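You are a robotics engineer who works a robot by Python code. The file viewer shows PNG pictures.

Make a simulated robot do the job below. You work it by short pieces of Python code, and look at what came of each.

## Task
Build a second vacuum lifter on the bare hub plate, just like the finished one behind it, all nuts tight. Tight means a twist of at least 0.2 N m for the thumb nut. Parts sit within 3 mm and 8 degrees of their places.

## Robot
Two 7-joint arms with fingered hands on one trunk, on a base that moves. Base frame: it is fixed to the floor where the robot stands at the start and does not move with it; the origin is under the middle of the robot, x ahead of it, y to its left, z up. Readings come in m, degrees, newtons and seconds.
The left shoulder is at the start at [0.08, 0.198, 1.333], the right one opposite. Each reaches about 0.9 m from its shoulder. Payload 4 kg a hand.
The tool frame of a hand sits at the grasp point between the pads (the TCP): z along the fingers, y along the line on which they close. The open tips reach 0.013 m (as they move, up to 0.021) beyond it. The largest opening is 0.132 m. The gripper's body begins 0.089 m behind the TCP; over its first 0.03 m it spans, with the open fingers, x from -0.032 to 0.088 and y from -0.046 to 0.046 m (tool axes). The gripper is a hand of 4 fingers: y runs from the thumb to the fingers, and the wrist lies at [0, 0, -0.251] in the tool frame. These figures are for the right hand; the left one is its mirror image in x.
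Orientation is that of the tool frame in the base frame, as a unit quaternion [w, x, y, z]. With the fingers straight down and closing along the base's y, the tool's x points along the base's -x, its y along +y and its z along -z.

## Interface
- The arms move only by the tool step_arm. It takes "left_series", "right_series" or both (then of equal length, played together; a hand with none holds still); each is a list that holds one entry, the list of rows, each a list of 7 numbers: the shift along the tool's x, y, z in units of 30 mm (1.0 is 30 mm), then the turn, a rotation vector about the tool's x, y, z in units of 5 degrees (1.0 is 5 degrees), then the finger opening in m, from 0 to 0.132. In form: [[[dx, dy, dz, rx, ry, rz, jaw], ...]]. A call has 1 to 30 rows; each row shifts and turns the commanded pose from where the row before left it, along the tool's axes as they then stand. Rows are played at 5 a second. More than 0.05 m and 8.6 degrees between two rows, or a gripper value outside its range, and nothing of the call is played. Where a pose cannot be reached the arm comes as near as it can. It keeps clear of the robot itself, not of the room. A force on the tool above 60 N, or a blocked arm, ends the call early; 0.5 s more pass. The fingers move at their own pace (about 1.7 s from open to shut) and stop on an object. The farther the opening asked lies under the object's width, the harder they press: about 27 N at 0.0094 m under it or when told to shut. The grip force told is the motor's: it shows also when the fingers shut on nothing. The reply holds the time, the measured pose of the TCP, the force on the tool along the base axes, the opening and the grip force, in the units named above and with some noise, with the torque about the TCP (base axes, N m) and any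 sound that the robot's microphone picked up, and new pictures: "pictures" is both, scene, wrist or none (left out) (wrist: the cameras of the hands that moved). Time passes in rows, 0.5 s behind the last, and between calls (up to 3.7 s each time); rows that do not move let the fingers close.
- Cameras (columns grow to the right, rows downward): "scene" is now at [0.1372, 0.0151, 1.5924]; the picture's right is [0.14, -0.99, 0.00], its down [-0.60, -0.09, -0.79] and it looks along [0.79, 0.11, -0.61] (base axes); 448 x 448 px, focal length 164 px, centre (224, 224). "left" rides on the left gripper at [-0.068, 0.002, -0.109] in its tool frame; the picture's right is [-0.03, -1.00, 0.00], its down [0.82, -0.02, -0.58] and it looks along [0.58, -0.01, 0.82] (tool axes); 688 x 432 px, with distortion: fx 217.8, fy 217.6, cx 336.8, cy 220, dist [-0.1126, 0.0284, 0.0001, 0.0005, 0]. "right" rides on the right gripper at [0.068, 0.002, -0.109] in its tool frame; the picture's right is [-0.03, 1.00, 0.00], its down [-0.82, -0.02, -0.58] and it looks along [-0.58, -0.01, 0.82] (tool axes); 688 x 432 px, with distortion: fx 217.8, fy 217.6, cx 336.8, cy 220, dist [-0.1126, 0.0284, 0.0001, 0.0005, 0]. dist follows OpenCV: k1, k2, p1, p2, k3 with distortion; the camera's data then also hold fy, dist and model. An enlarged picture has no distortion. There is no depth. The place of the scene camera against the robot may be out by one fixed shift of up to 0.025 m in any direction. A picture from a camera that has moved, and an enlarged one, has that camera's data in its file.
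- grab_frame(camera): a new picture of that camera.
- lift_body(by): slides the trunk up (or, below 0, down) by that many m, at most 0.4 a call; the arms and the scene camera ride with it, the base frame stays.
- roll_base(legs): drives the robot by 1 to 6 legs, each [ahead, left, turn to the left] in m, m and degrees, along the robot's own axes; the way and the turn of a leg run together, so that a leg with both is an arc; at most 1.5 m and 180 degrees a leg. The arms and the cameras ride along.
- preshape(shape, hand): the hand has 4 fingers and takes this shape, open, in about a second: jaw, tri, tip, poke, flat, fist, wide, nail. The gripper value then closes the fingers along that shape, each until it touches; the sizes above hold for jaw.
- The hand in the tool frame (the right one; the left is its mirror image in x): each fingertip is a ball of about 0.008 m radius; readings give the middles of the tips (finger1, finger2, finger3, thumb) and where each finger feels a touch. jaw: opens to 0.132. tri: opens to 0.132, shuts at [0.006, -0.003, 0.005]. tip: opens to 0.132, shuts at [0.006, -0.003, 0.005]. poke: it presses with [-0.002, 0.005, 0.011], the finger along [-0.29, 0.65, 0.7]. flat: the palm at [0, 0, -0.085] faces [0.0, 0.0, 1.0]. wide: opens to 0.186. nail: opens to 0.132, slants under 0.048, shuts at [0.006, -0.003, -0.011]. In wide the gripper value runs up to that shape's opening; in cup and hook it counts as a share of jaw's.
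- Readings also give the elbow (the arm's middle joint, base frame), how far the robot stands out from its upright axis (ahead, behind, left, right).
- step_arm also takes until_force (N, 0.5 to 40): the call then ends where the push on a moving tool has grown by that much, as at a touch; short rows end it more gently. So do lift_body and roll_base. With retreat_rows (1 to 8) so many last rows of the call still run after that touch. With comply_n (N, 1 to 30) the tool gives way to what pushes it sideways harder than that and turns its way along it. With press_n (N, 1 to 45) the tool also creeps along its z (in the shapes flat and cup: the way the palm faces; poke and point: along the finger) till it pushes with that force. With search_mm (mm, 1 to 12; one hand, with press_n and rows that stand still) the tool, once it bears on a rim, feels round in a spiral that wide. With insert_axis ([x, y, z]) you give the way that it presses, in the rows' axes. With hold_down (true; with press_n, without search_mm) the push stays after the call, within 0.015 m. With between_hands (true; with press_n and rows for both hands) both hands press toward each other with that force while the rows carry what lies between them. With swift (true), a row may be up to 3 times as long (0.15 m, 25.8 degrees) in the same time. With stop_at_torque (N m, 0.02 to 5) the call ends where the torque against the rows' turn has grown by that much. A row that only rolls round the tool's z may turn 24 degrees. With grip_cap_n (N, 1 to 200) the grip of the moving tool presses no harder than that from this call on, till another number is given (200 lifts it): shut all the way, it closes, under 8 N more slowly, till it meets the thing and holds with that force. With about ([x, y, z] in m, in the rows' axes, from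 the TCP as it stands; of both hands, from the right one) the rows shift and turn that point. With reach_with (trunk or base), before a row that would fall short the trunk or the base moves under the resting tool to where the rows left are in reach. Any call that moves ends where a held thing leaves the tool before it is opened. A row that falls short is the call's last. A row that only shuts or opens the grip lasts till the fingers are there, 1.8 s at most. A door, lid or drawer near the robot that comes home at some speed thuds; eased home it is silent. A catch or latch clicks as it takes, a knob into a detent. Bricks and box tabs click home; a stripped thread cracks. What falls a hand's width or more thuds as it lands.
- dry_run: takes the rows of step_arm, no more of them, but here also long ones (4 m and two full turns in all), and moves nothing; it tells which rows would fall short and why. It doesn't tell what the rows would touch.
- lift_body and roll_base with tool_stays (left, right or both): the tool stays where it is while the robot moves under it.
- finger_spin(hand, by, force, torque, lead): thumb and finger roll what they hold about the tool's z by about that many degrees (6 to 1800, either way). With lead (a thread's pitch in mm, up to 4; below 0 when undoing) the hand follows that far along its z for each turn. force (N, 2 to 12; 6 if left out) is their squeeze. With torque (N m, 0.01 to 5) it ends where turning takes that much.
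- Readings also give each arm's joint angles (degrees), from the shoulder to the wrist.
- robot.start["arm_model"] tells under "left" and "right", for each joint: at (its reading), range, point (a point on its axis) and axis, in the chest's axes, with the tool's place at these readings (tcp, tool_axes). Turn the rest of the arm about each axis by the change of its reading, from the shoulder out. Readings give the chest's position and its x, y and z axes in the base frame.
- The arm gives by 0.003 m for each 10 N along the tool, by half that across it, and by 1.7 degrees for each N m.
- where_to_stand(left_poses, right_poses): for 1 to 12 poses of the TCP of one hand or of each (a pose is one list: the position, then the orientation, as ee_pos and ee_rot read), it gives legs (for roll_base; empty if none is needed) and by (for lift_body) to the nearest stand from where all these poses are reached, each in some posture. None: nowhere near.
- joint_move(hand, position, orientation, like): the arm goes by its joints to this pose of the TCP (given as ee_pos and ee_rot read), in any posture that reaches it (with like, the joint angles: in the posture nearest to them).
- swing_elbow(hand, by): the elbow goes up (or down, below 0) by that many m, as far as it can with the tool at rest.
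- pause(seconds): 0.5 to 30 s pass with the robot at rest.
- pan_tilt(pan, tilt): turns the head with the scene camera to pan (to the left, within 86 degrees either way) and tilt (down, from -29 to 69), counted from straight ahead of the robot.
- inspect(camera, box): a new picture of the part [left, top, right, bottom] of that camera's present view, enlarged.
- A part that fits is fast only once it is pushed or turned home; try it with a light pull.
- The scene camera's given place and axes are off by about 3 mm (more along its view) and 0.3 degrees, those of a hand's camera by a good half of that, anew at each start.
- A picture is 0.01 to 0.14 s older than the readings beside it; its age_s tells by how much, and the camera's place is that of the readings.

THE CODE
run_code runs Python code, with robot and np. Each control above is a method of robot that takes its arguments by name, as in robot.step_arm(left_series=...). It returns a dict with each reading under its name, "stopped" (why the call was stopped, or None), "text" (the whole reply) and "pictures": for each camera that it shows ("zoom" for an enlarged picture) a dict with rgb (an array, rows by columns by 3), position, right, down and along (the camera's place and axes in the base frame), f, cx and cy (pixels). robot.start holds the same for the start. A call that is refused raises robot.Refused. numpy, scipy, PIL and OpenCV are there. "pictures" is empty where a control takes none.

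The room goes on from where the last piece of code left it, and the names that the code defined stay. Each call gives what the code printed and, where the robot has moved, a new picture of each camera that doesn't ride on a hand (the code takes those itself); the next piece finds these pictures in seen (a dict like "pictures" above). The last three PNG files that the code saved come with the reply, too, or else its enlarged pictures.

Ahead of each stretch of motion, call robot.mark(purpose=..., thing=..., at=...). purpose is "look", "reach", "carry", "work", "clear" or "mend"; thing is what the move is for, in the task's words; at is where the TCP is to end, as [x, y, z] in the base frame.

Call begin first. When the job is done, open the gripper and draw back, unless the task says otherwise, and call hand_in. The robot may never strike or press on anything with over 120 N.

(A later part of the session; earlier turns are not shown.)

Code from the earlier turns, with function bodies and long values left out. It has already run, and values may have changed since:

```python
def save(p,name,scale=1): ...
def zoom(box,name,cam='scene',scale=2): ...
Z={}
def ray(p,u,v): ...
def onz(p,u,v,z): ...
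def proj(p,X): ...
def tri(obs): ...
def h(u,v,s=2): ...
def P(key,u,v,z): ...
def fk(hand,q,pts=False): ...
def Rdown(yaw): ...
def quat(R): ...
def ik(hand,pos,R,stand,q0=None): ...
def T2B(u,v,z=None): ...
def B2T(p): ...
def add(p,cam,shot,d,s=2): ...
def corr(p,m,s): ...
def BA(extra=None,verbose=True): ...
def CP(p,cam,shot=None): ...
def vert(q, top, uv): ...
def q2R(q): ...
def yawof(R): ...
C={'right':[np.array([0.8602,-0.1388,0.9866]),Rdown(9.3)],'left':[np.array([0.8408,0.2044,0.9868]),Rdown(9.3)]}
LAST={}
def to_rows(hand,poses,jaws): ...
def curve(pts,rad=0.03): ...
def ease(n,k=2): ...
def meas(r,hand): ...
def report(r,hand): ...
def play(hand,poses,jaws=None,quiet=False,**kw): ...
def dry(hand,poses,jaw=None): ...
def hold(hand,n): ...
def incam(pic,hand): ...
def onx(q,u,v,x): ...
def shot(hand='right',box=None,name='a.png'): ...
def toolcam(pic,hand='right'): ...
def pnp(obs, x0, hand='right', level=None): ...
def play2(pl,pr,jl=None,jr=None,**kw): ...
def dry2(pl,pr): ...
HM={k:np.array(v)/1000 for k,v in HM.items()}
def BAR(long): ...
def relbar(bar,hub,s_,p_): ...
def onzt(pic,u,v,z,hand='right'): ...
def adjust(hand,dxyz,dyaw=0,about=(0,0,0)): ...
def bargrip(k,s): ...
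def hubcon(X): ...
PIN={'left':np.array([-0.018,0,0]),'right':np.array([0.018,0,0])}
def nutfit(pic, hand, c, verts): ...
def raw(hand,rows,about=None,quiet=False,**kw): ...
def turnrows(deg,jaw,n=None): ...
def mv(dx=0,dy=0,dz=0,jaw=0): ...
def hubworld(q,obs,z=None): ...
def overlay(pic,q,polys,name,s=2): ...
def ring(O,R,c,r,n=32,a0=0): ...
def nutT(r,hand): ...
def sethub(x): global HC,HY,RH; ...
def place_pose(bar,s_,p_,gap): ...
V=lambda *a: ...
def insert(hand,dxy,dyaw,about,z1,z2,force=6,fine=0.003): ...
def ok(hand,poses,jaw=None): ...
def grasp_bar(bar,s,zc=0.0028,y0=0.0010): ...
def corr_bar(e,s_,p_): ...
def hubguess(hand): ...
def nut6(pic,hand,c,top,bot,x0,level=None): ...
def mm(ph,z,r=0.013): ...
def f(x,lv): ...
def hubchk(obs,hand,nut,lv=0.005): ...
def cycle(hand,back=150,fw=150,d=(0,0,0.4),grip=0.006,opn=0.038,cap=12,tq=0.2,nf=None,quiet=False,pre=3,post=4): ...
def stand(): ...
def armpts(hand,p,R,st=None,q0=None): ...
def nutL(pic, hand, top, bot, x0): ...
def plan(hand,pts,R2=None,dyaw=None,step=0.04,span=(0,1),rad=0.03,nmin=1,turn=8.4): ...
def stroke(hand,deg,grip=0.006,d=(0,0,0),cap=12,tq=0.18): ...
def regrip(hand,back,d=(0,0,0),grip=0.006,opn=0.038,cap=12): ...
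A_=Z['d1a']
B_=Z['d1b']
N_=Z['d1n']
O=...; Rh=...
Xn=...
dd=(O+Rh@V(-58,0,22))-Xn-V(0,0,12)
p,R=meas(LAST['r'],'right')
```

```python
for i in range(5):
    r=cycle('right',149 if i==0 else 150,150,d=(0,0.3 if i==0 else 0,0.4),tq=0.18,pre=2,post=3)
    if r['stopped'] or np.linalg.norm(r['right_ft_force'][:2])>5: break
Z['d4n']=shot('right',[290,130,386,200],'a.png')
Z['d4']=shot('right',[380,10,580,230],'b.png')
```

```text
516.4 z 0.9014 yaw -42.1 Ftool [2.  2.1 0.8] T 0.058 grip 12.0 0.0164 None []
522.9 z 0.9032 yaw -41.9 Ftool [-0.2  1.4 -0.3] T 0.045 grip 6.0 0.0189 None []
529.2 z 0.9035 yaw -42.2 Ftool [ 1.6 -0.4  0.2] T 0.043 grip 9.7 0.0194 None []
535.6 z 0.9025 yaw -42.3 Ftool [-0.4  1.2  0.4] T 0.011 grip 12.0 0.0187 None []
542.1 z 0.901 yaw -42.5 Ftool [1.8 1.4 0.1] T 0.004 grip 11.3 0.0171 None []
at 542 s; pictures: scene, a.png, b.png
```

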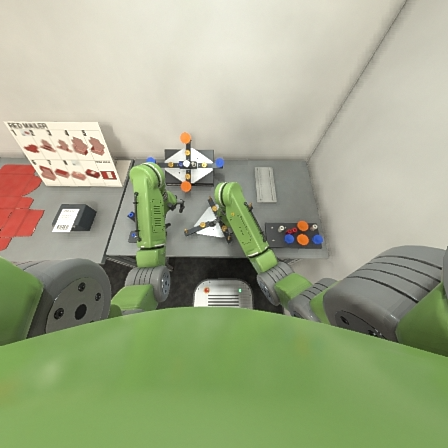

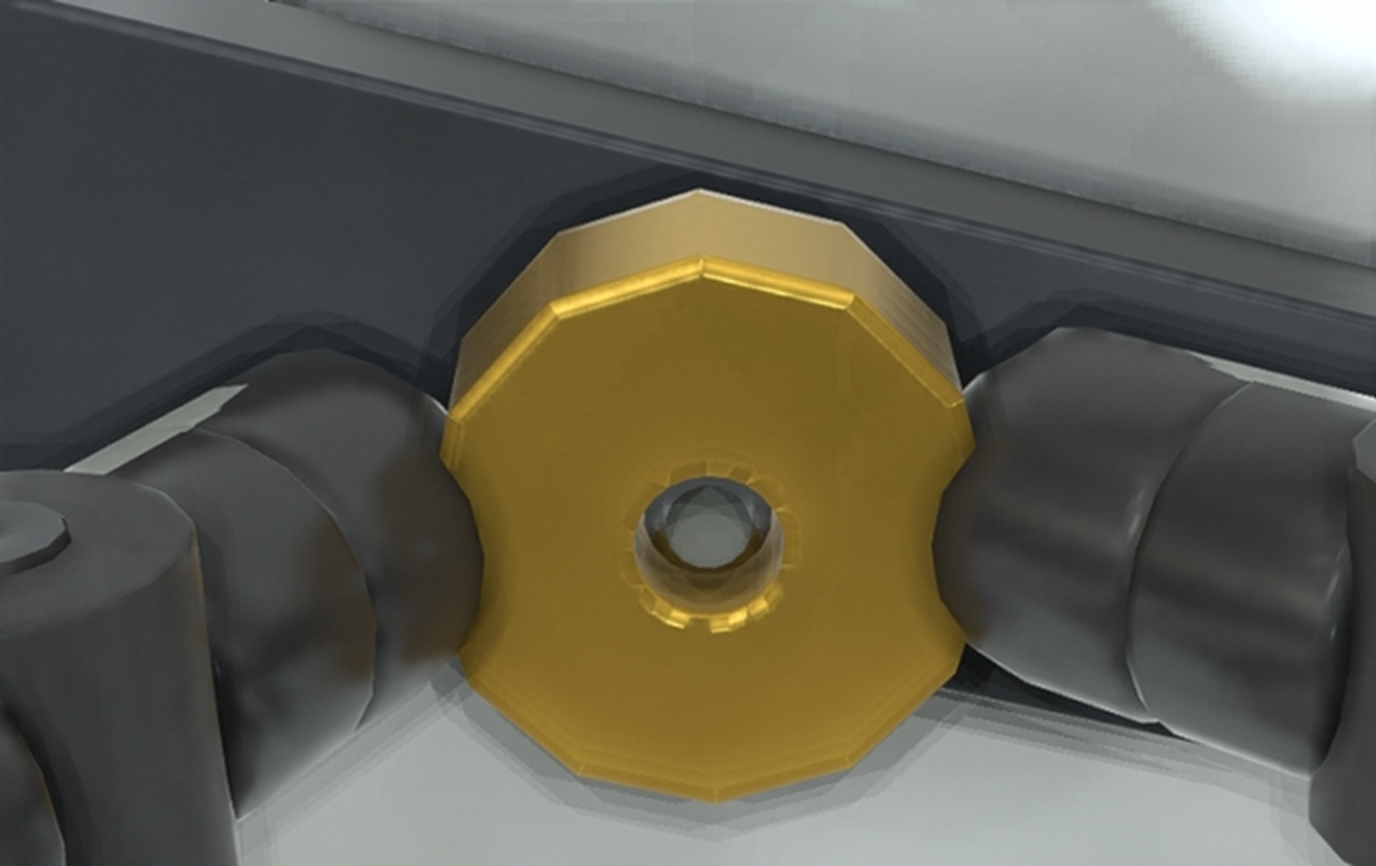

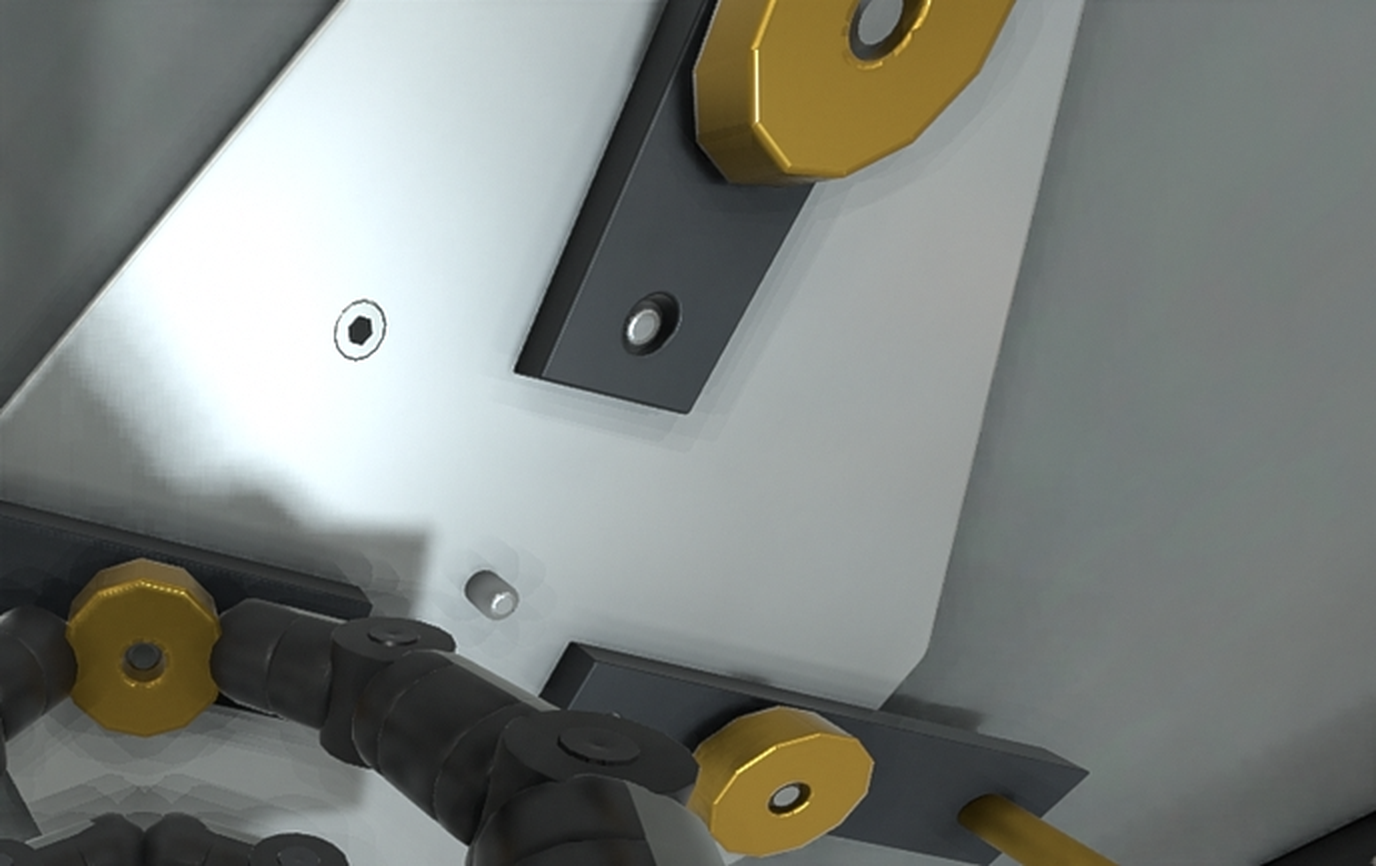

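```python
A_=Z['d4']
O,Rh=hubchk([(A_,HM['sL'],880,18),(A_,HM['pL'],644,326),(A_,HM['scrF'],360,330),(A_,HM['cL'],503,602),(A_,HM['sB'],789,797),(A_,HM['sF'],144,655)],'right',(-58,0))
for i in range(4):
    r=cycle('right',151 if i==0 else 150,150,d=(0.4,0.7,0.4) if i==0 else (0,0,0.4),tq=0.15,pre=2,post=3)
    if r['stopped'] or np.linalg.norm(r['right_ft_force'][:2])>5: break
Z['d5n']=shot('right',[290,130,386,200],'a.png')
Z['d5']=shot('right',None,'b.png')
```

```text
pnp [ 4.7  58.36 26.69] yaw,tilt [75.71 -0.16 -0.08] rms 0.69
stud at bar top [19.03  2.13 16.87] hub world [ 0.7861 -0.0065  0.8744] 33.26
549.5 z 0.9013 yaw -40.9 Ftool [-0.4 -0.7  1.8] T -0.022 grip 11.9 0.017 None []
556.2 z 0.9009 yaw -41.0 Ftool [-4.2 -2.5 -2.6] T 0.065 grip 12.2 0.0126 None []
563.0 z 0.9002 yaw -41.0 Ftool [-5.7  0.1  0.6] T 0.002 grip 11.8 0.0169 None []
at 563 s; pictures: scene, a.png, b.png
```

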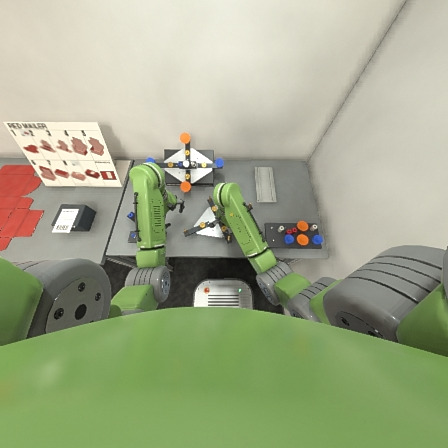

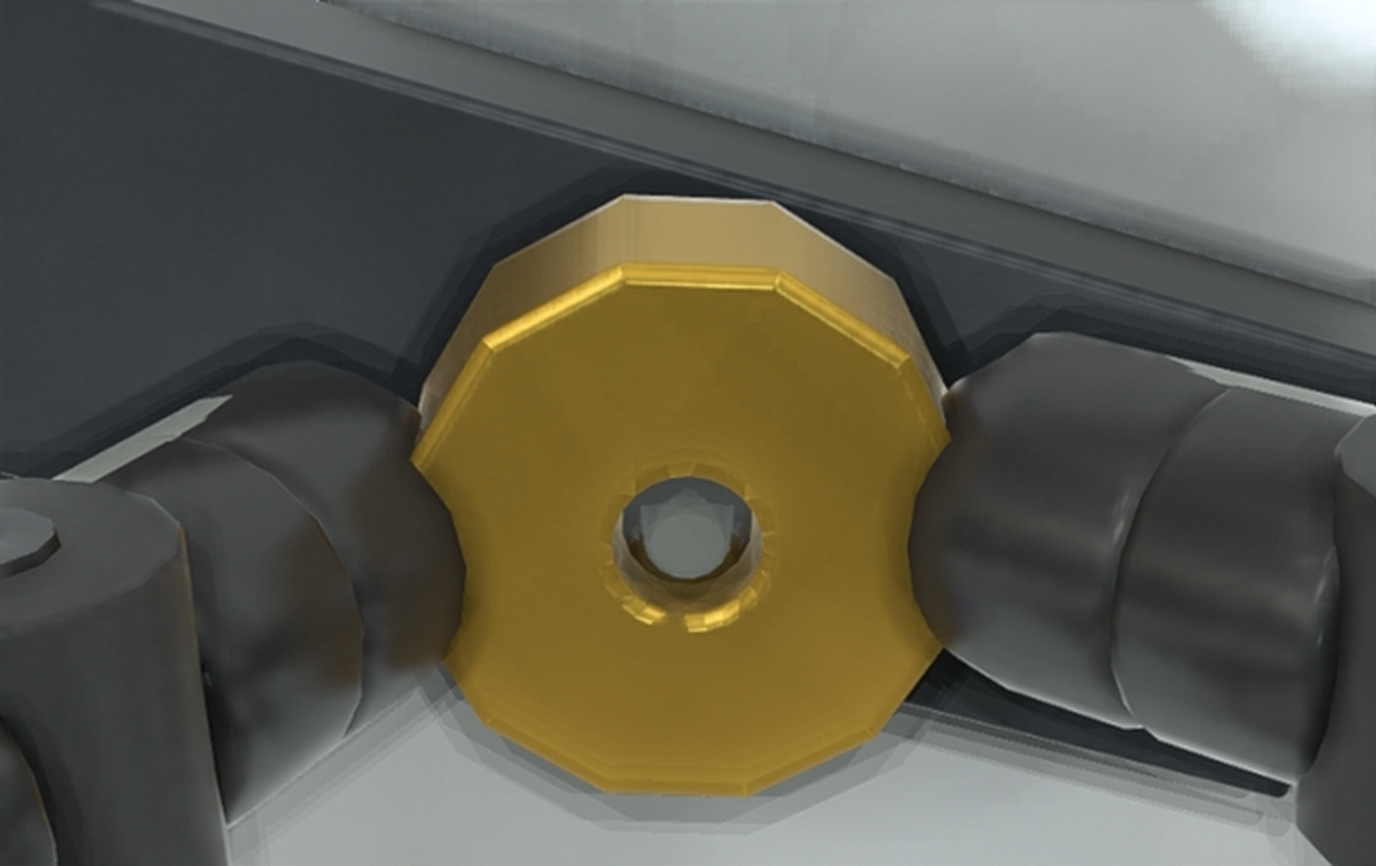

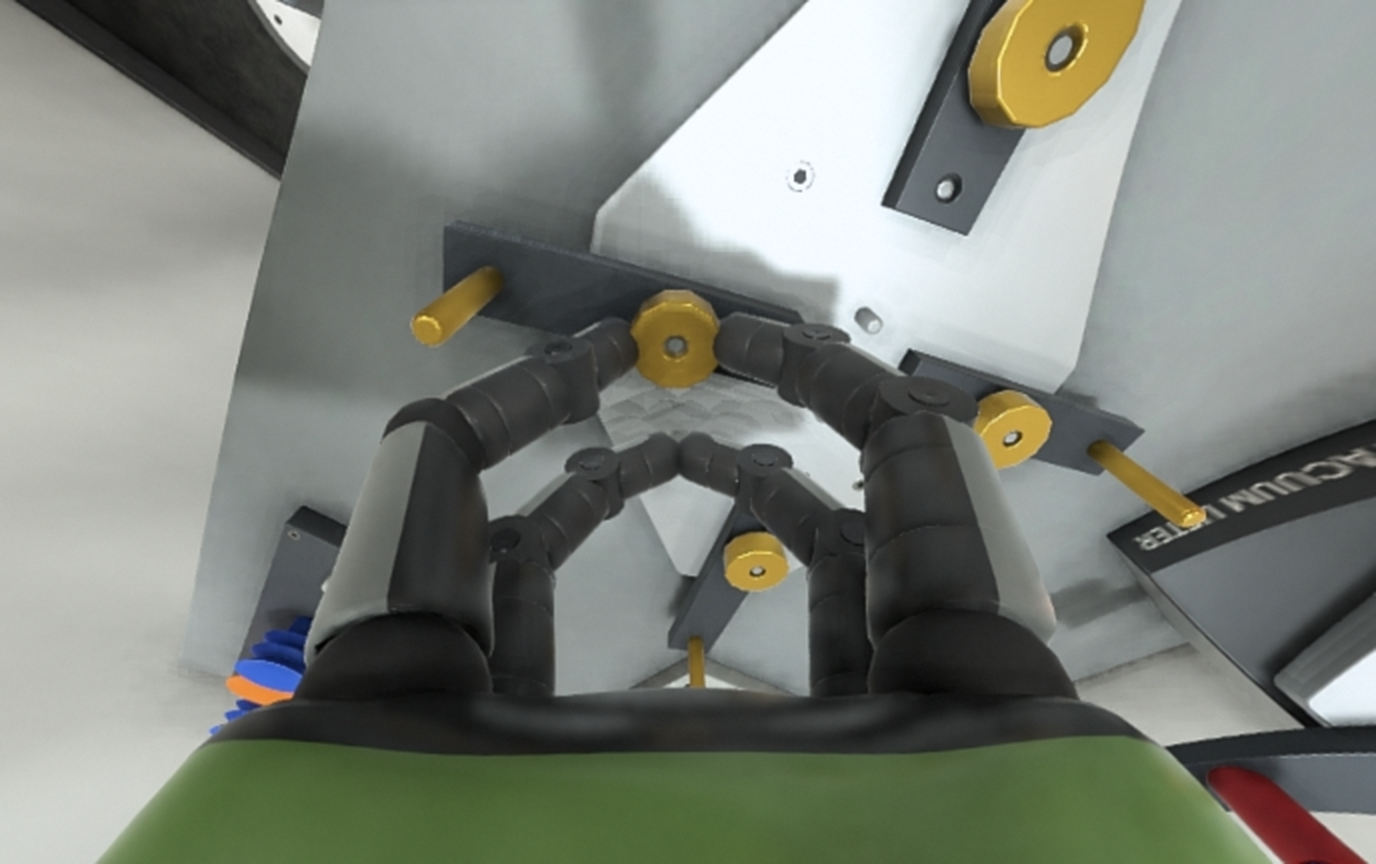

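```python
A_=Z['d5']
O,Rh=hubchk([(A_,HM['sL'],1060,50),(A_,HM['pL'],946,188),(A_,HM['scrF'],800,176),(A_,HM['cL'],873,325),(A_,HM['sB'],1011,437),(A_,HM['sF'],675,346),(A_,HM['sR'],757,571)],'right',(-58,0))
r=cycle('right',149,150,d=(0.9,-0.2,0.0),tq=0.2,pre=2,post=4,cap=16,grip=0.004)
if not r['stopped'] and np.linalg.norm(r['right_ft_force'][:2])<6:
    r=regrip('right',150,d=(0,0,0.2),grip=0.002,cap=24)
    if np.linalg.norm(r['right_ft_force'][:2])<7:
        r=raw('right',[[0,0,0,0,0,x/5,0.002] for x in [6]+[10]*14+[4]],about=PIN['right'],stop_at_torque=0.24,swift=True); p,R=meas(r,'right')
        if r['stopped']: C['right']=[p,Rdown(yawof(R))]
        print(nutT(r,'right'))
Z['d6n']=shot('right',[290,130,386,200],'a.png')
Z['d6']=shot('right',None,'b.png')
```

```text
pnp [ 2.62 56.28 25.28] yaw,tilt [73.15  0.05  0.15] rms 0.48
stud at bar top [19.4   0.78 15.18] hub world [ 0.7855 -0.0098  0.875 ] 32.18
570.5 z 0.9015 yaw -42.2 Ftool [-5.7  4.5 -0.8] T 0.122 grip 16.2 0.0182 None []
at 571 s; pictures: scene, a.png, b.png
```

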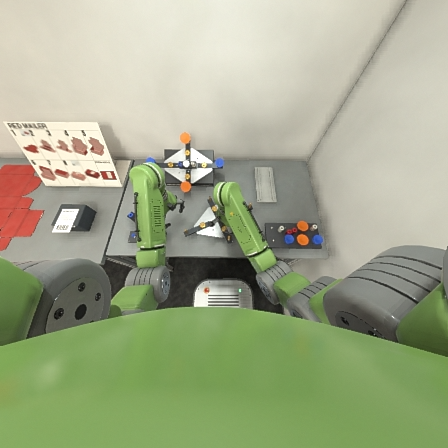

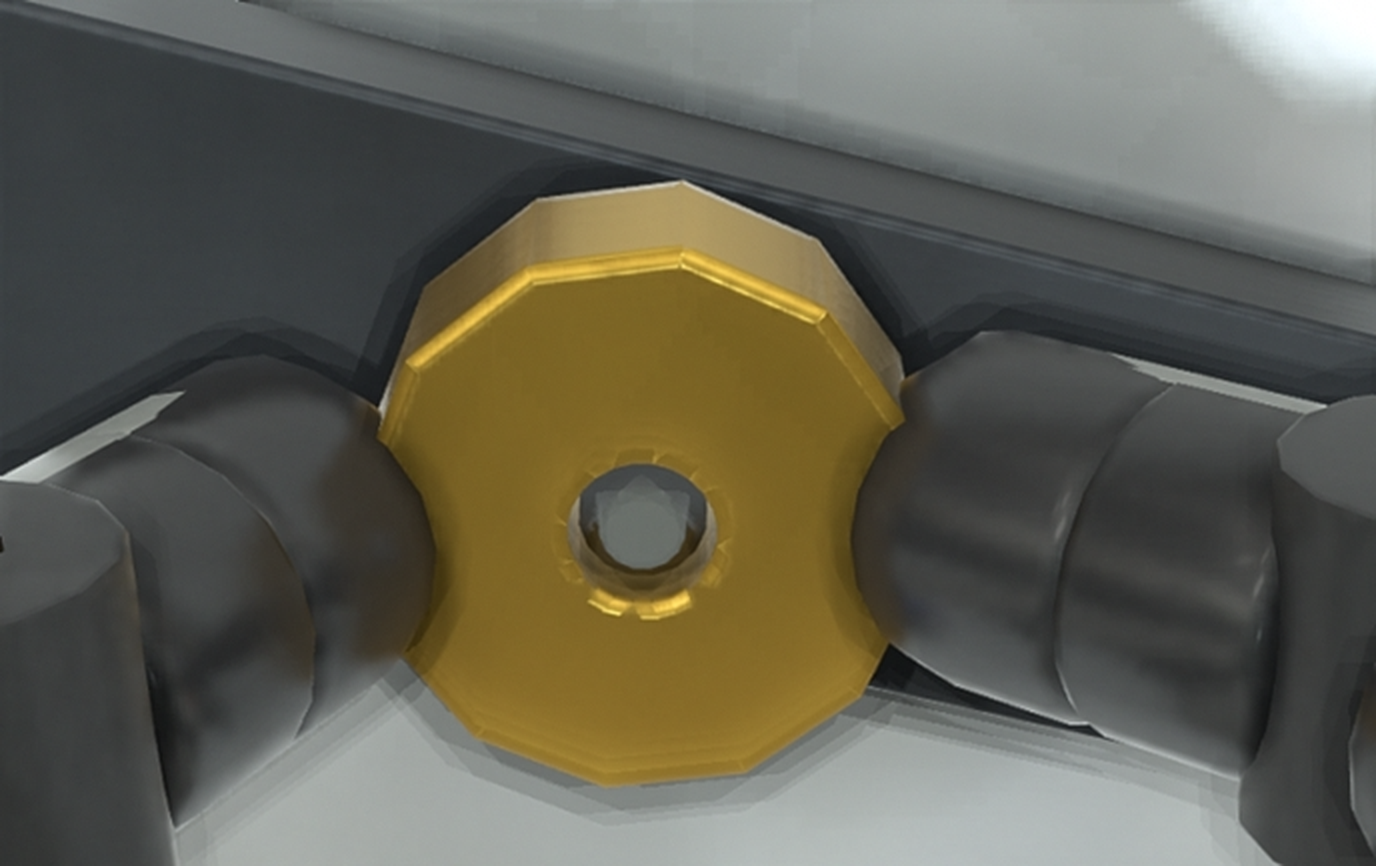

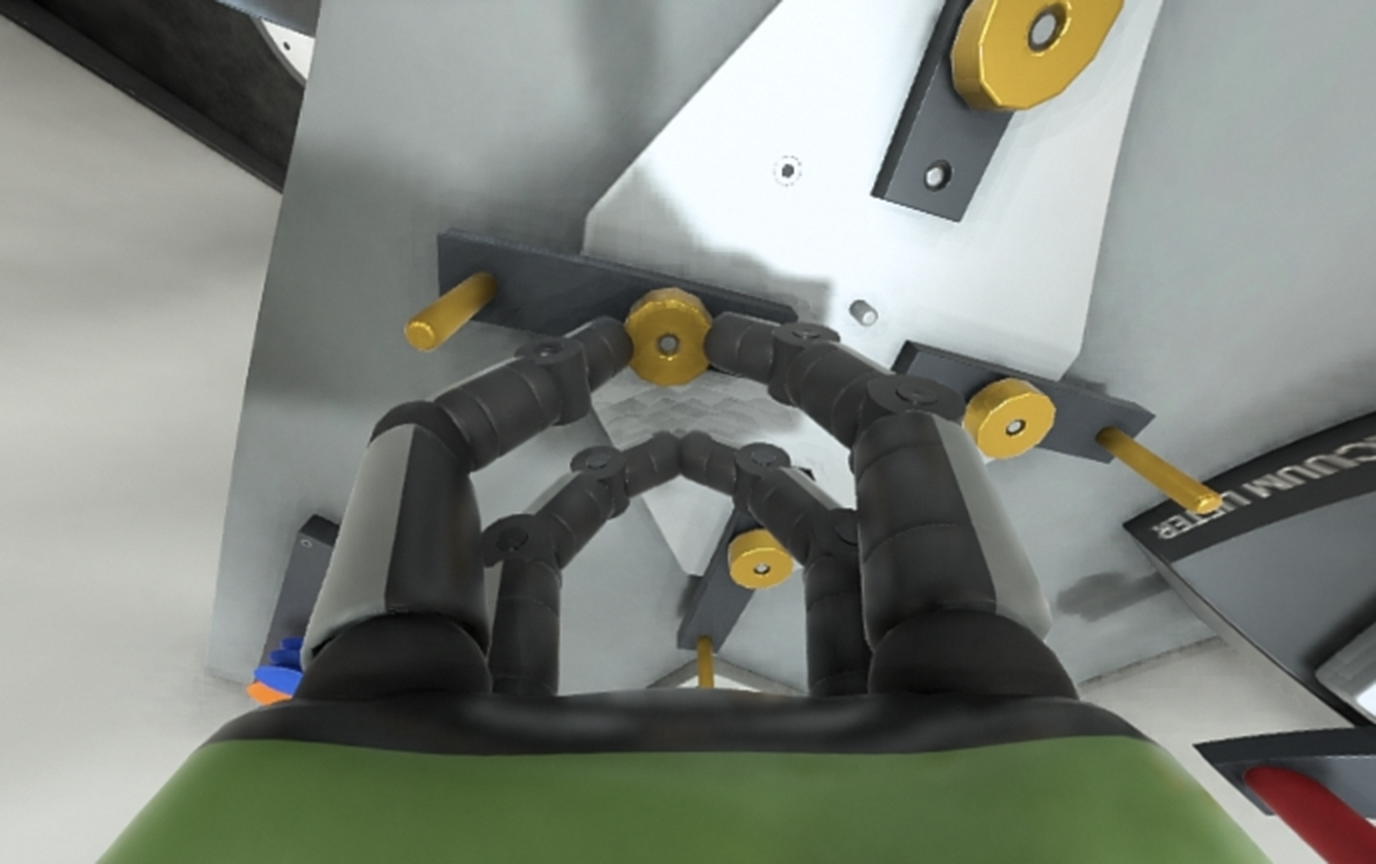

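```python
report(LAST['r'],'right')
Z['d6a']=shot('right',[380,10,580,230],'b.png')
A_=Z['d6']
O,Rh=hubchk([(A_,HM['sL'],1044,29),(A_,HM['pL'],936,175),(A_,HM['scrF'],788,171),(A_,HM['cL'],868,317),(A_,HM['sB'],1015,427),(A_,HM['sF'],668,344),(A_,HM['sR'],762,568)],'right',(-58,0))
print(C['right'][0]+C['right'][1]@PIN['right'])
```

```text
t=570.5 right pos [ 0.7525 -0.0514  0.9015] d(mm) [ 3.  -0.8 -0.2] yaw -42.20 drot [-0.34 -0.24 -0.2 ] F [7.3, -0.5, 0.8] T [0.01, -0.1, 0.04] open 0.0182 grip 16.2 stopped None
    right_fingertips: [[0.0191, 0.0148, 0.0052], [-0.0185, 0.0063, 0.0017], [-0.018, -0.0051, 0.0024], [0.0187, -0.0188, 0.0035]]
    right_touch: [[0.018, 0.0096, 0.0046], -, -, [0.0182, -0.0147, 0.0037]]
    right_joint angles: [-29.0, -3.2, 16.9, 95.7, 125.0, 140.6, 116.0]
    right joints allow a turn about the tool's z of: [60.0, -300.0]
    chest position: [0.3547, -0.0932, 1.4085]
pnp [ 4.86 55.04 25.6 ] yaw,tilt [75.36 -0.04  0.05] rms 0.47
stud at bar top [19.51 -1.09 15.63] hub world [ 0.786  -0.0075  0.8758] 33.16
[ 0.7361 -0.0385  0.9017]
at 571 s; pictures: b.png
```

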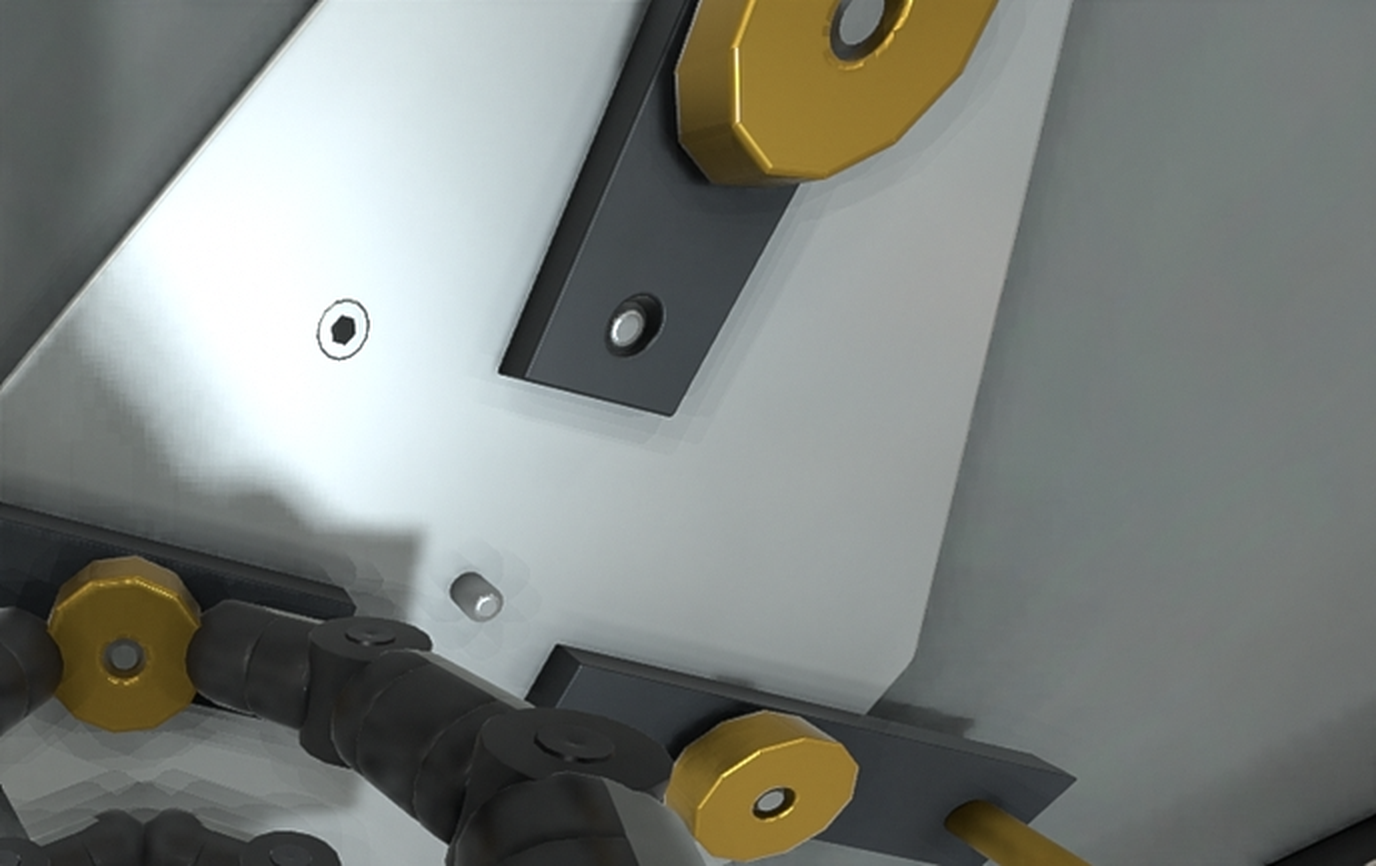

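```python
r=regrip('right',72,d=(0.6,-0.8,0),grip=0.002,cap=27)
Z['d7n']=shot('right',[290,130,386,200],'b.png')
if np.linalg.norm(r['right_ft_force'][:2])<7:
    r=raw('right',[[0,0,0,0,0,x/5,0.002] for x in [3]*8+[2]*22],about=PIN['right'],stop_at_torque=0.33); p,R=meas(r,'right')
    if r['stopped']: C['right']=[p,Rdown(yawof(R))]
    print(nutT(r,'right'))
Z['d8n']=shot('right',[290,130,386,200],'a.png')
Z['d8']=shot('right',None,'c.png')
```

```text
regrip yaw 30.1 Ftool [-1.   0.5 -0.6] 0.0161 None
t=583.0 right pos [ 0.747  -0.0454  0.9018] d(mm) [-2.3  4.4  0.1] yaw -37.70 drot [-0.07 -0.22  0.3 ] F [-3.8, 11.3, 0.1] T [0.09, 0.0, 0.1] open 0.0147 grip 27.0 stopped None
    right_fingertips: [[0.0192, 0.0134, 0.0043], [-0.0175, 0.0046, 0.0053], [-0.0184, -0.0062, 0.004], [0.0183, -0.0169, 0.0037]]
    right_touch: [[0.0161, 0.0109, 0.0045], -, -, [0.0184, -0.0124, 0.0041]]
    right_joint angles: [-29.4, -3.5, 17.1, 95.7, 125.8, 140.4, 112.3]
    right joints allow a turn about the tool's z of: [60.0, -300.0]
    chest position: [0.3508, -0.0906, 1.4085]
0.219
at 583 s; pictures: scene, b.png, a.png, c.png
```

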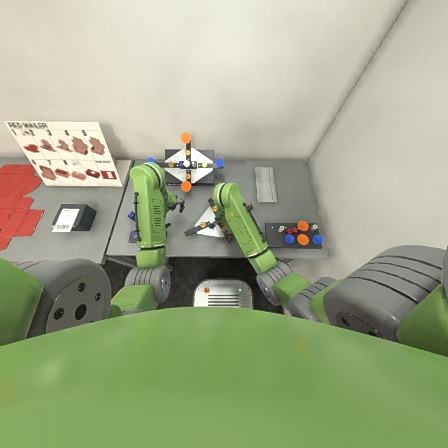

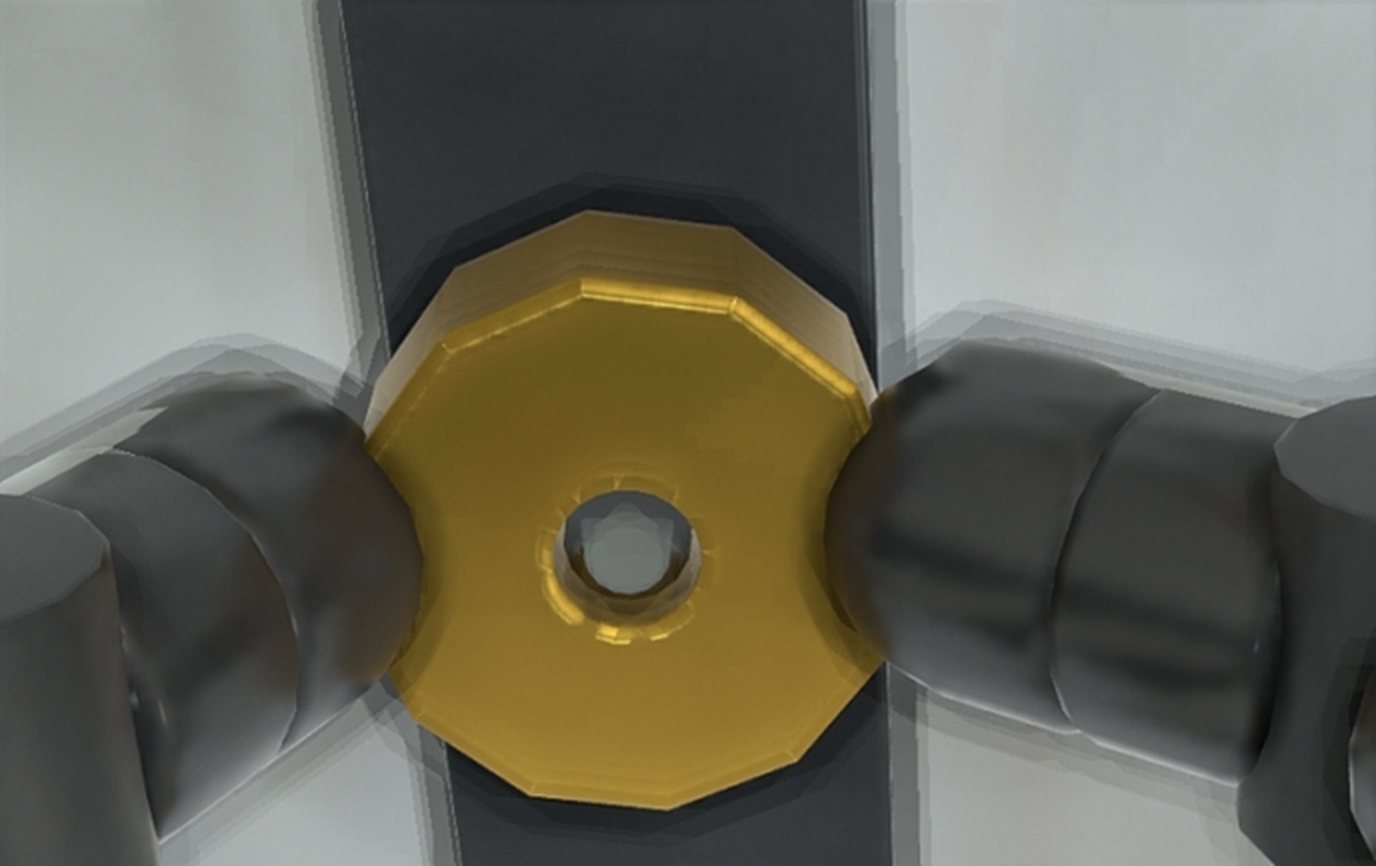

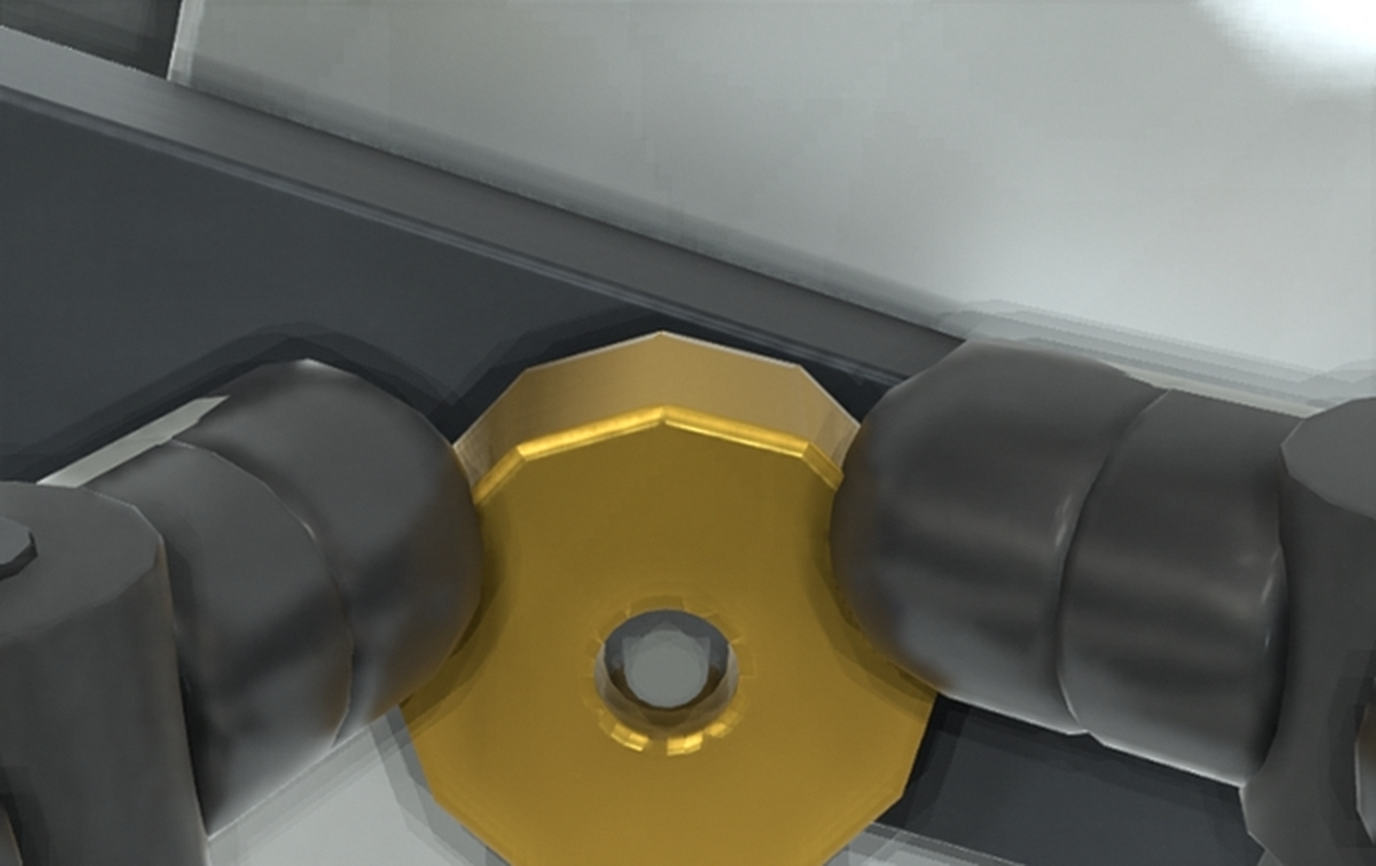

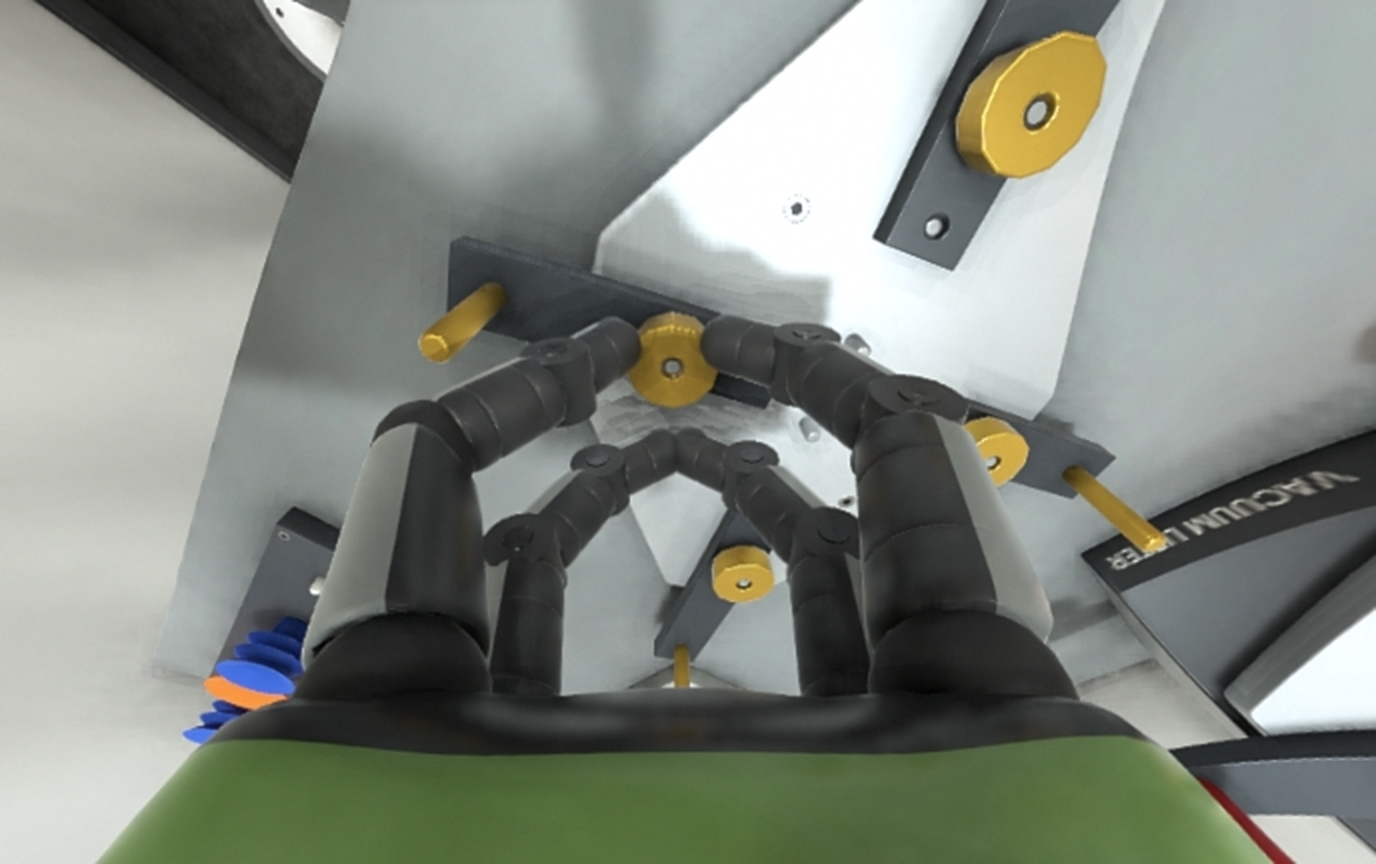

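```python
A_=Z['d8']
O,Rh=hubchk([(A_,HM['sL'],1037,112),(A_,HM['pL'],935,226),(A_,HM['scrF'],796,208),(A_,HM['cR'],813,435),(A_,HM['scrB'],846,501),(A_,HM['sF'],672,367),(A_,HM['sR'],743,583)],'right',(-58,0))
robot.mark(purpose='mend',thing='thumb nut',at=[float(x) for x in adjust('right',[0,0,0],50,PIN['right'])[0]])
r=raw('right',mv(jaw=0.036)*3+turnrows(-50,0.036)+mv(jaw=0.036),about=PIN['right'],swift=True)
Z['d9n']=shot('right',[290,130,386,200],'a.png')
Z['d9']=shot('right',None,'b.png')
```

```text
pnp [-6.42 54.43 26.48] yaw,tilt [71.    0.08  0.09] rms 0.5
stud at bar top [12.44 -0.4  16.38] hub world [ 0.7855 -0.0063  0.8754] 33.3
t=586.9 right pos [ 0.7537 -0.0352  0.9017] d(mm) [ 1.  -0.2 -0. ] yaw 12.29 drot [-0.14  0.22  0.29] F [0.5, 0.4, -0.2] T [-0.04, 0.02, -0.02] open 0.0365 grip 0.0 stopped None
    right_fingertips: [[0.0185, 0.0265, 0.0044], [-0.0185, 0.0253, 0.0047], [-0.0183, -0.0261, 0.0048], [0.0186, -0.0272, 0.0051]]
    right_joint angles: [-30.4, -3.7, 22.4, 89.4, 127.1, 138.4, 64.5]
    right joints allow a turn about the tool's z of: [110.0, -250.0]
    chest position: [0.3523, -0.0944, 1.4088]
at 587 s; pictures: scene, a.png, b.png
```

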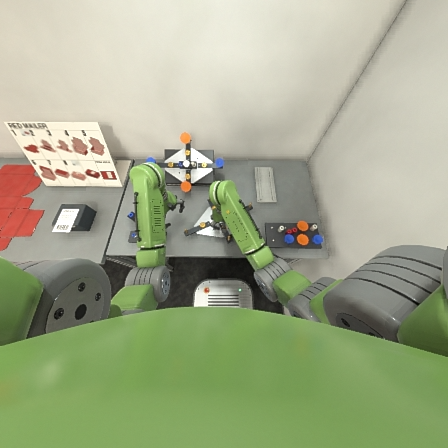

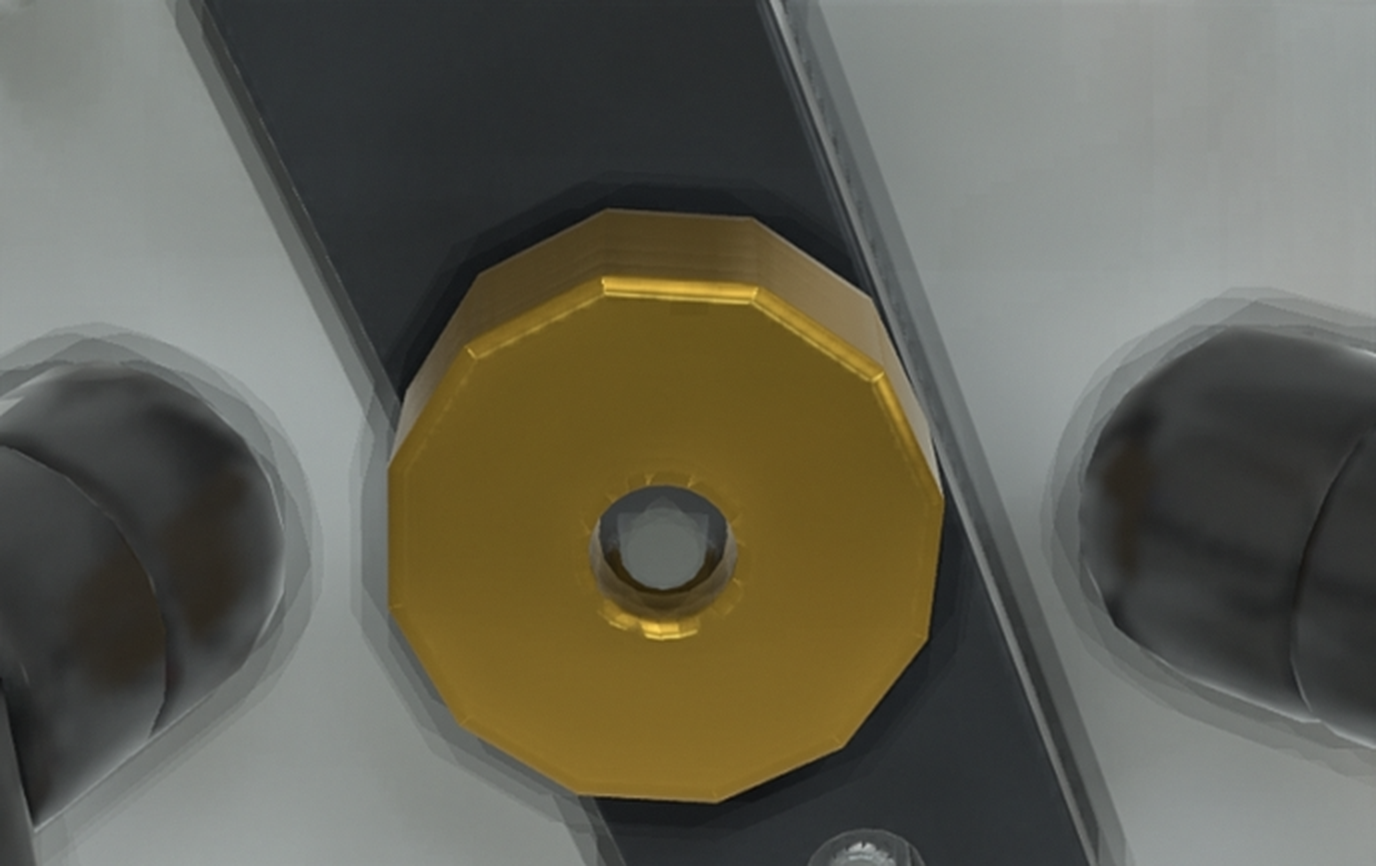

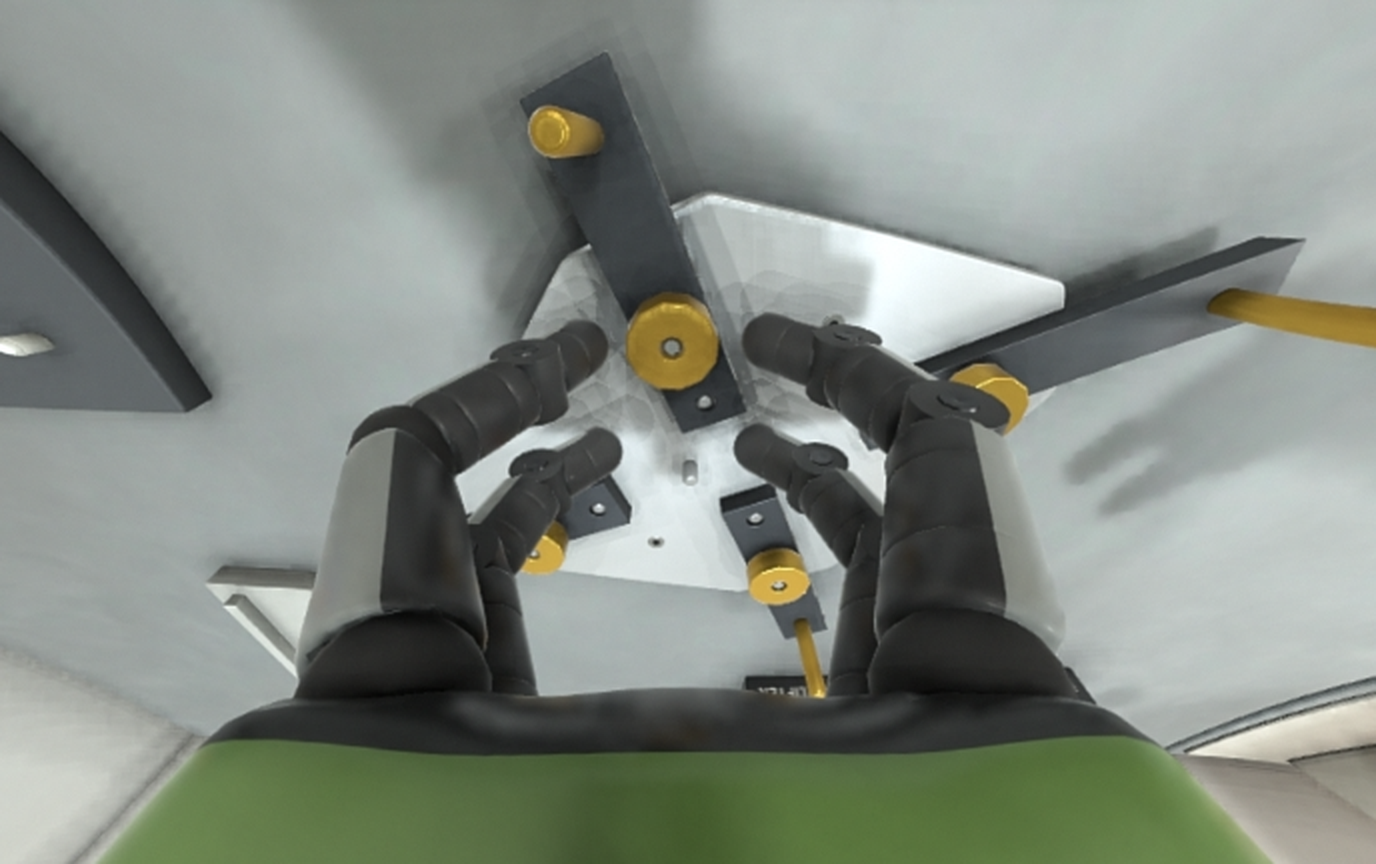

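```python
Xn,da=nutL(Z['d9n'],'right',{15:(756,285),-15:(602,276),45:(884,373),75:(944,497),105:(929,639),135:(845,748),165:(718,803),195:(578,795),225:(462,726),255:(389,607),285:(388,468),315:(467,347)},{-15:(607,208),15:(753,218),45:(872,297),-45:(480,272)},[0.018,0,0.003])
robot.mark(purpose='work',thing='thumb nut',at=[float(x) for x in adjust('right',[0,0,0],-25,PIN['right'])[0]])
r=raw('right',mv(dy=-1.3,dz=0.4,jaw=0.036)+mv(jaw=0.004)*4,grip_cap_n=24)
Z['d10n']=shot('right',[290,130,386,200],'b.png')
if np.linalg.norm(r['right_ft_force'][:2])<5:
    r=raw('right',[[0,0,0,0,0,0.4,0.004]]*15,about=PIN['right'],stop_at_torque=0.33); p,R=meas(r,'right')
    if r['stopped']: C['right']=[p,Rdown(yawof(R))]
    print(nutT(r,'right'))
Z['d11n']=shot('right',[290,130,386,200],'a.png')
```

```text
nut top [17.67 -0.03  3.3 ] turn 4.8 rms 0.85
t=588.8 right pos [ 0.7537 -0.0365  0.9005] d(mm) [ 0.7 -0.3 -0.8] yaw 11.93 drot [-0.13  0.1  -0.07] F [0.5, -0.6, 0.3] T [0.02, -0.04, -0.08] open 0.0166 grip 24.3 stopped None
    right_mean force: [0.4, 0.17, 0.06]
    right_fingertips: [[0.019, 0.0168, 0.0036], [-0.0184, 0.0051, 0.002], [-0.0181, -0.0044, 0.0008], [0.0177, -0.0168, 0.0048]]
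    right_touch: [[0.0187, 0.0116, 0.0044], -, -, [0.0172, -0.0139, 0.0056]]
    right_joint angles: [-30.4, -3.8, 22.2, 89.5, 127.3, 138.2, 65.1]
    right joints allow a turn about the tool's z of: [110.0, -250.0]
    chest position: [0.3526, -0.0944, 1.4088]
t=593.5 right pos [ 0.7523 -0.0443  0.8999] d(mm) [-0.2  1.2 -1.4] yaw -17.72 drot [-0.11  0.02  0.28] F [-0.6, 4.2, -0.6] T [0.02, -0.03, 0.22] open 0.0166 grip 24.3 stopped None
    right_fingertips: [[0.0177, 0.017, 0.0061], [-0.0184, 0.0051, 0.002], [-0.0181, -0.0044, 0.0008], [0.0185, -0.0177, 0.0037]]
    right_touch: [[0.0173, 0.0117, 0.0048], -, -, [0.0177, -0.0115, 0.0035]]
    right_joint angles: [-29.3, -3.7, 19.2, 93.2, 126.3, 139.4, 92.6]
    right joints allow a turn about the tool's z of: [80.0, -280.0]
    chest position: [0.3539, -0.092, 1.4093]
0.289
at 593 s; pictures: scene, b.png, a.png
```

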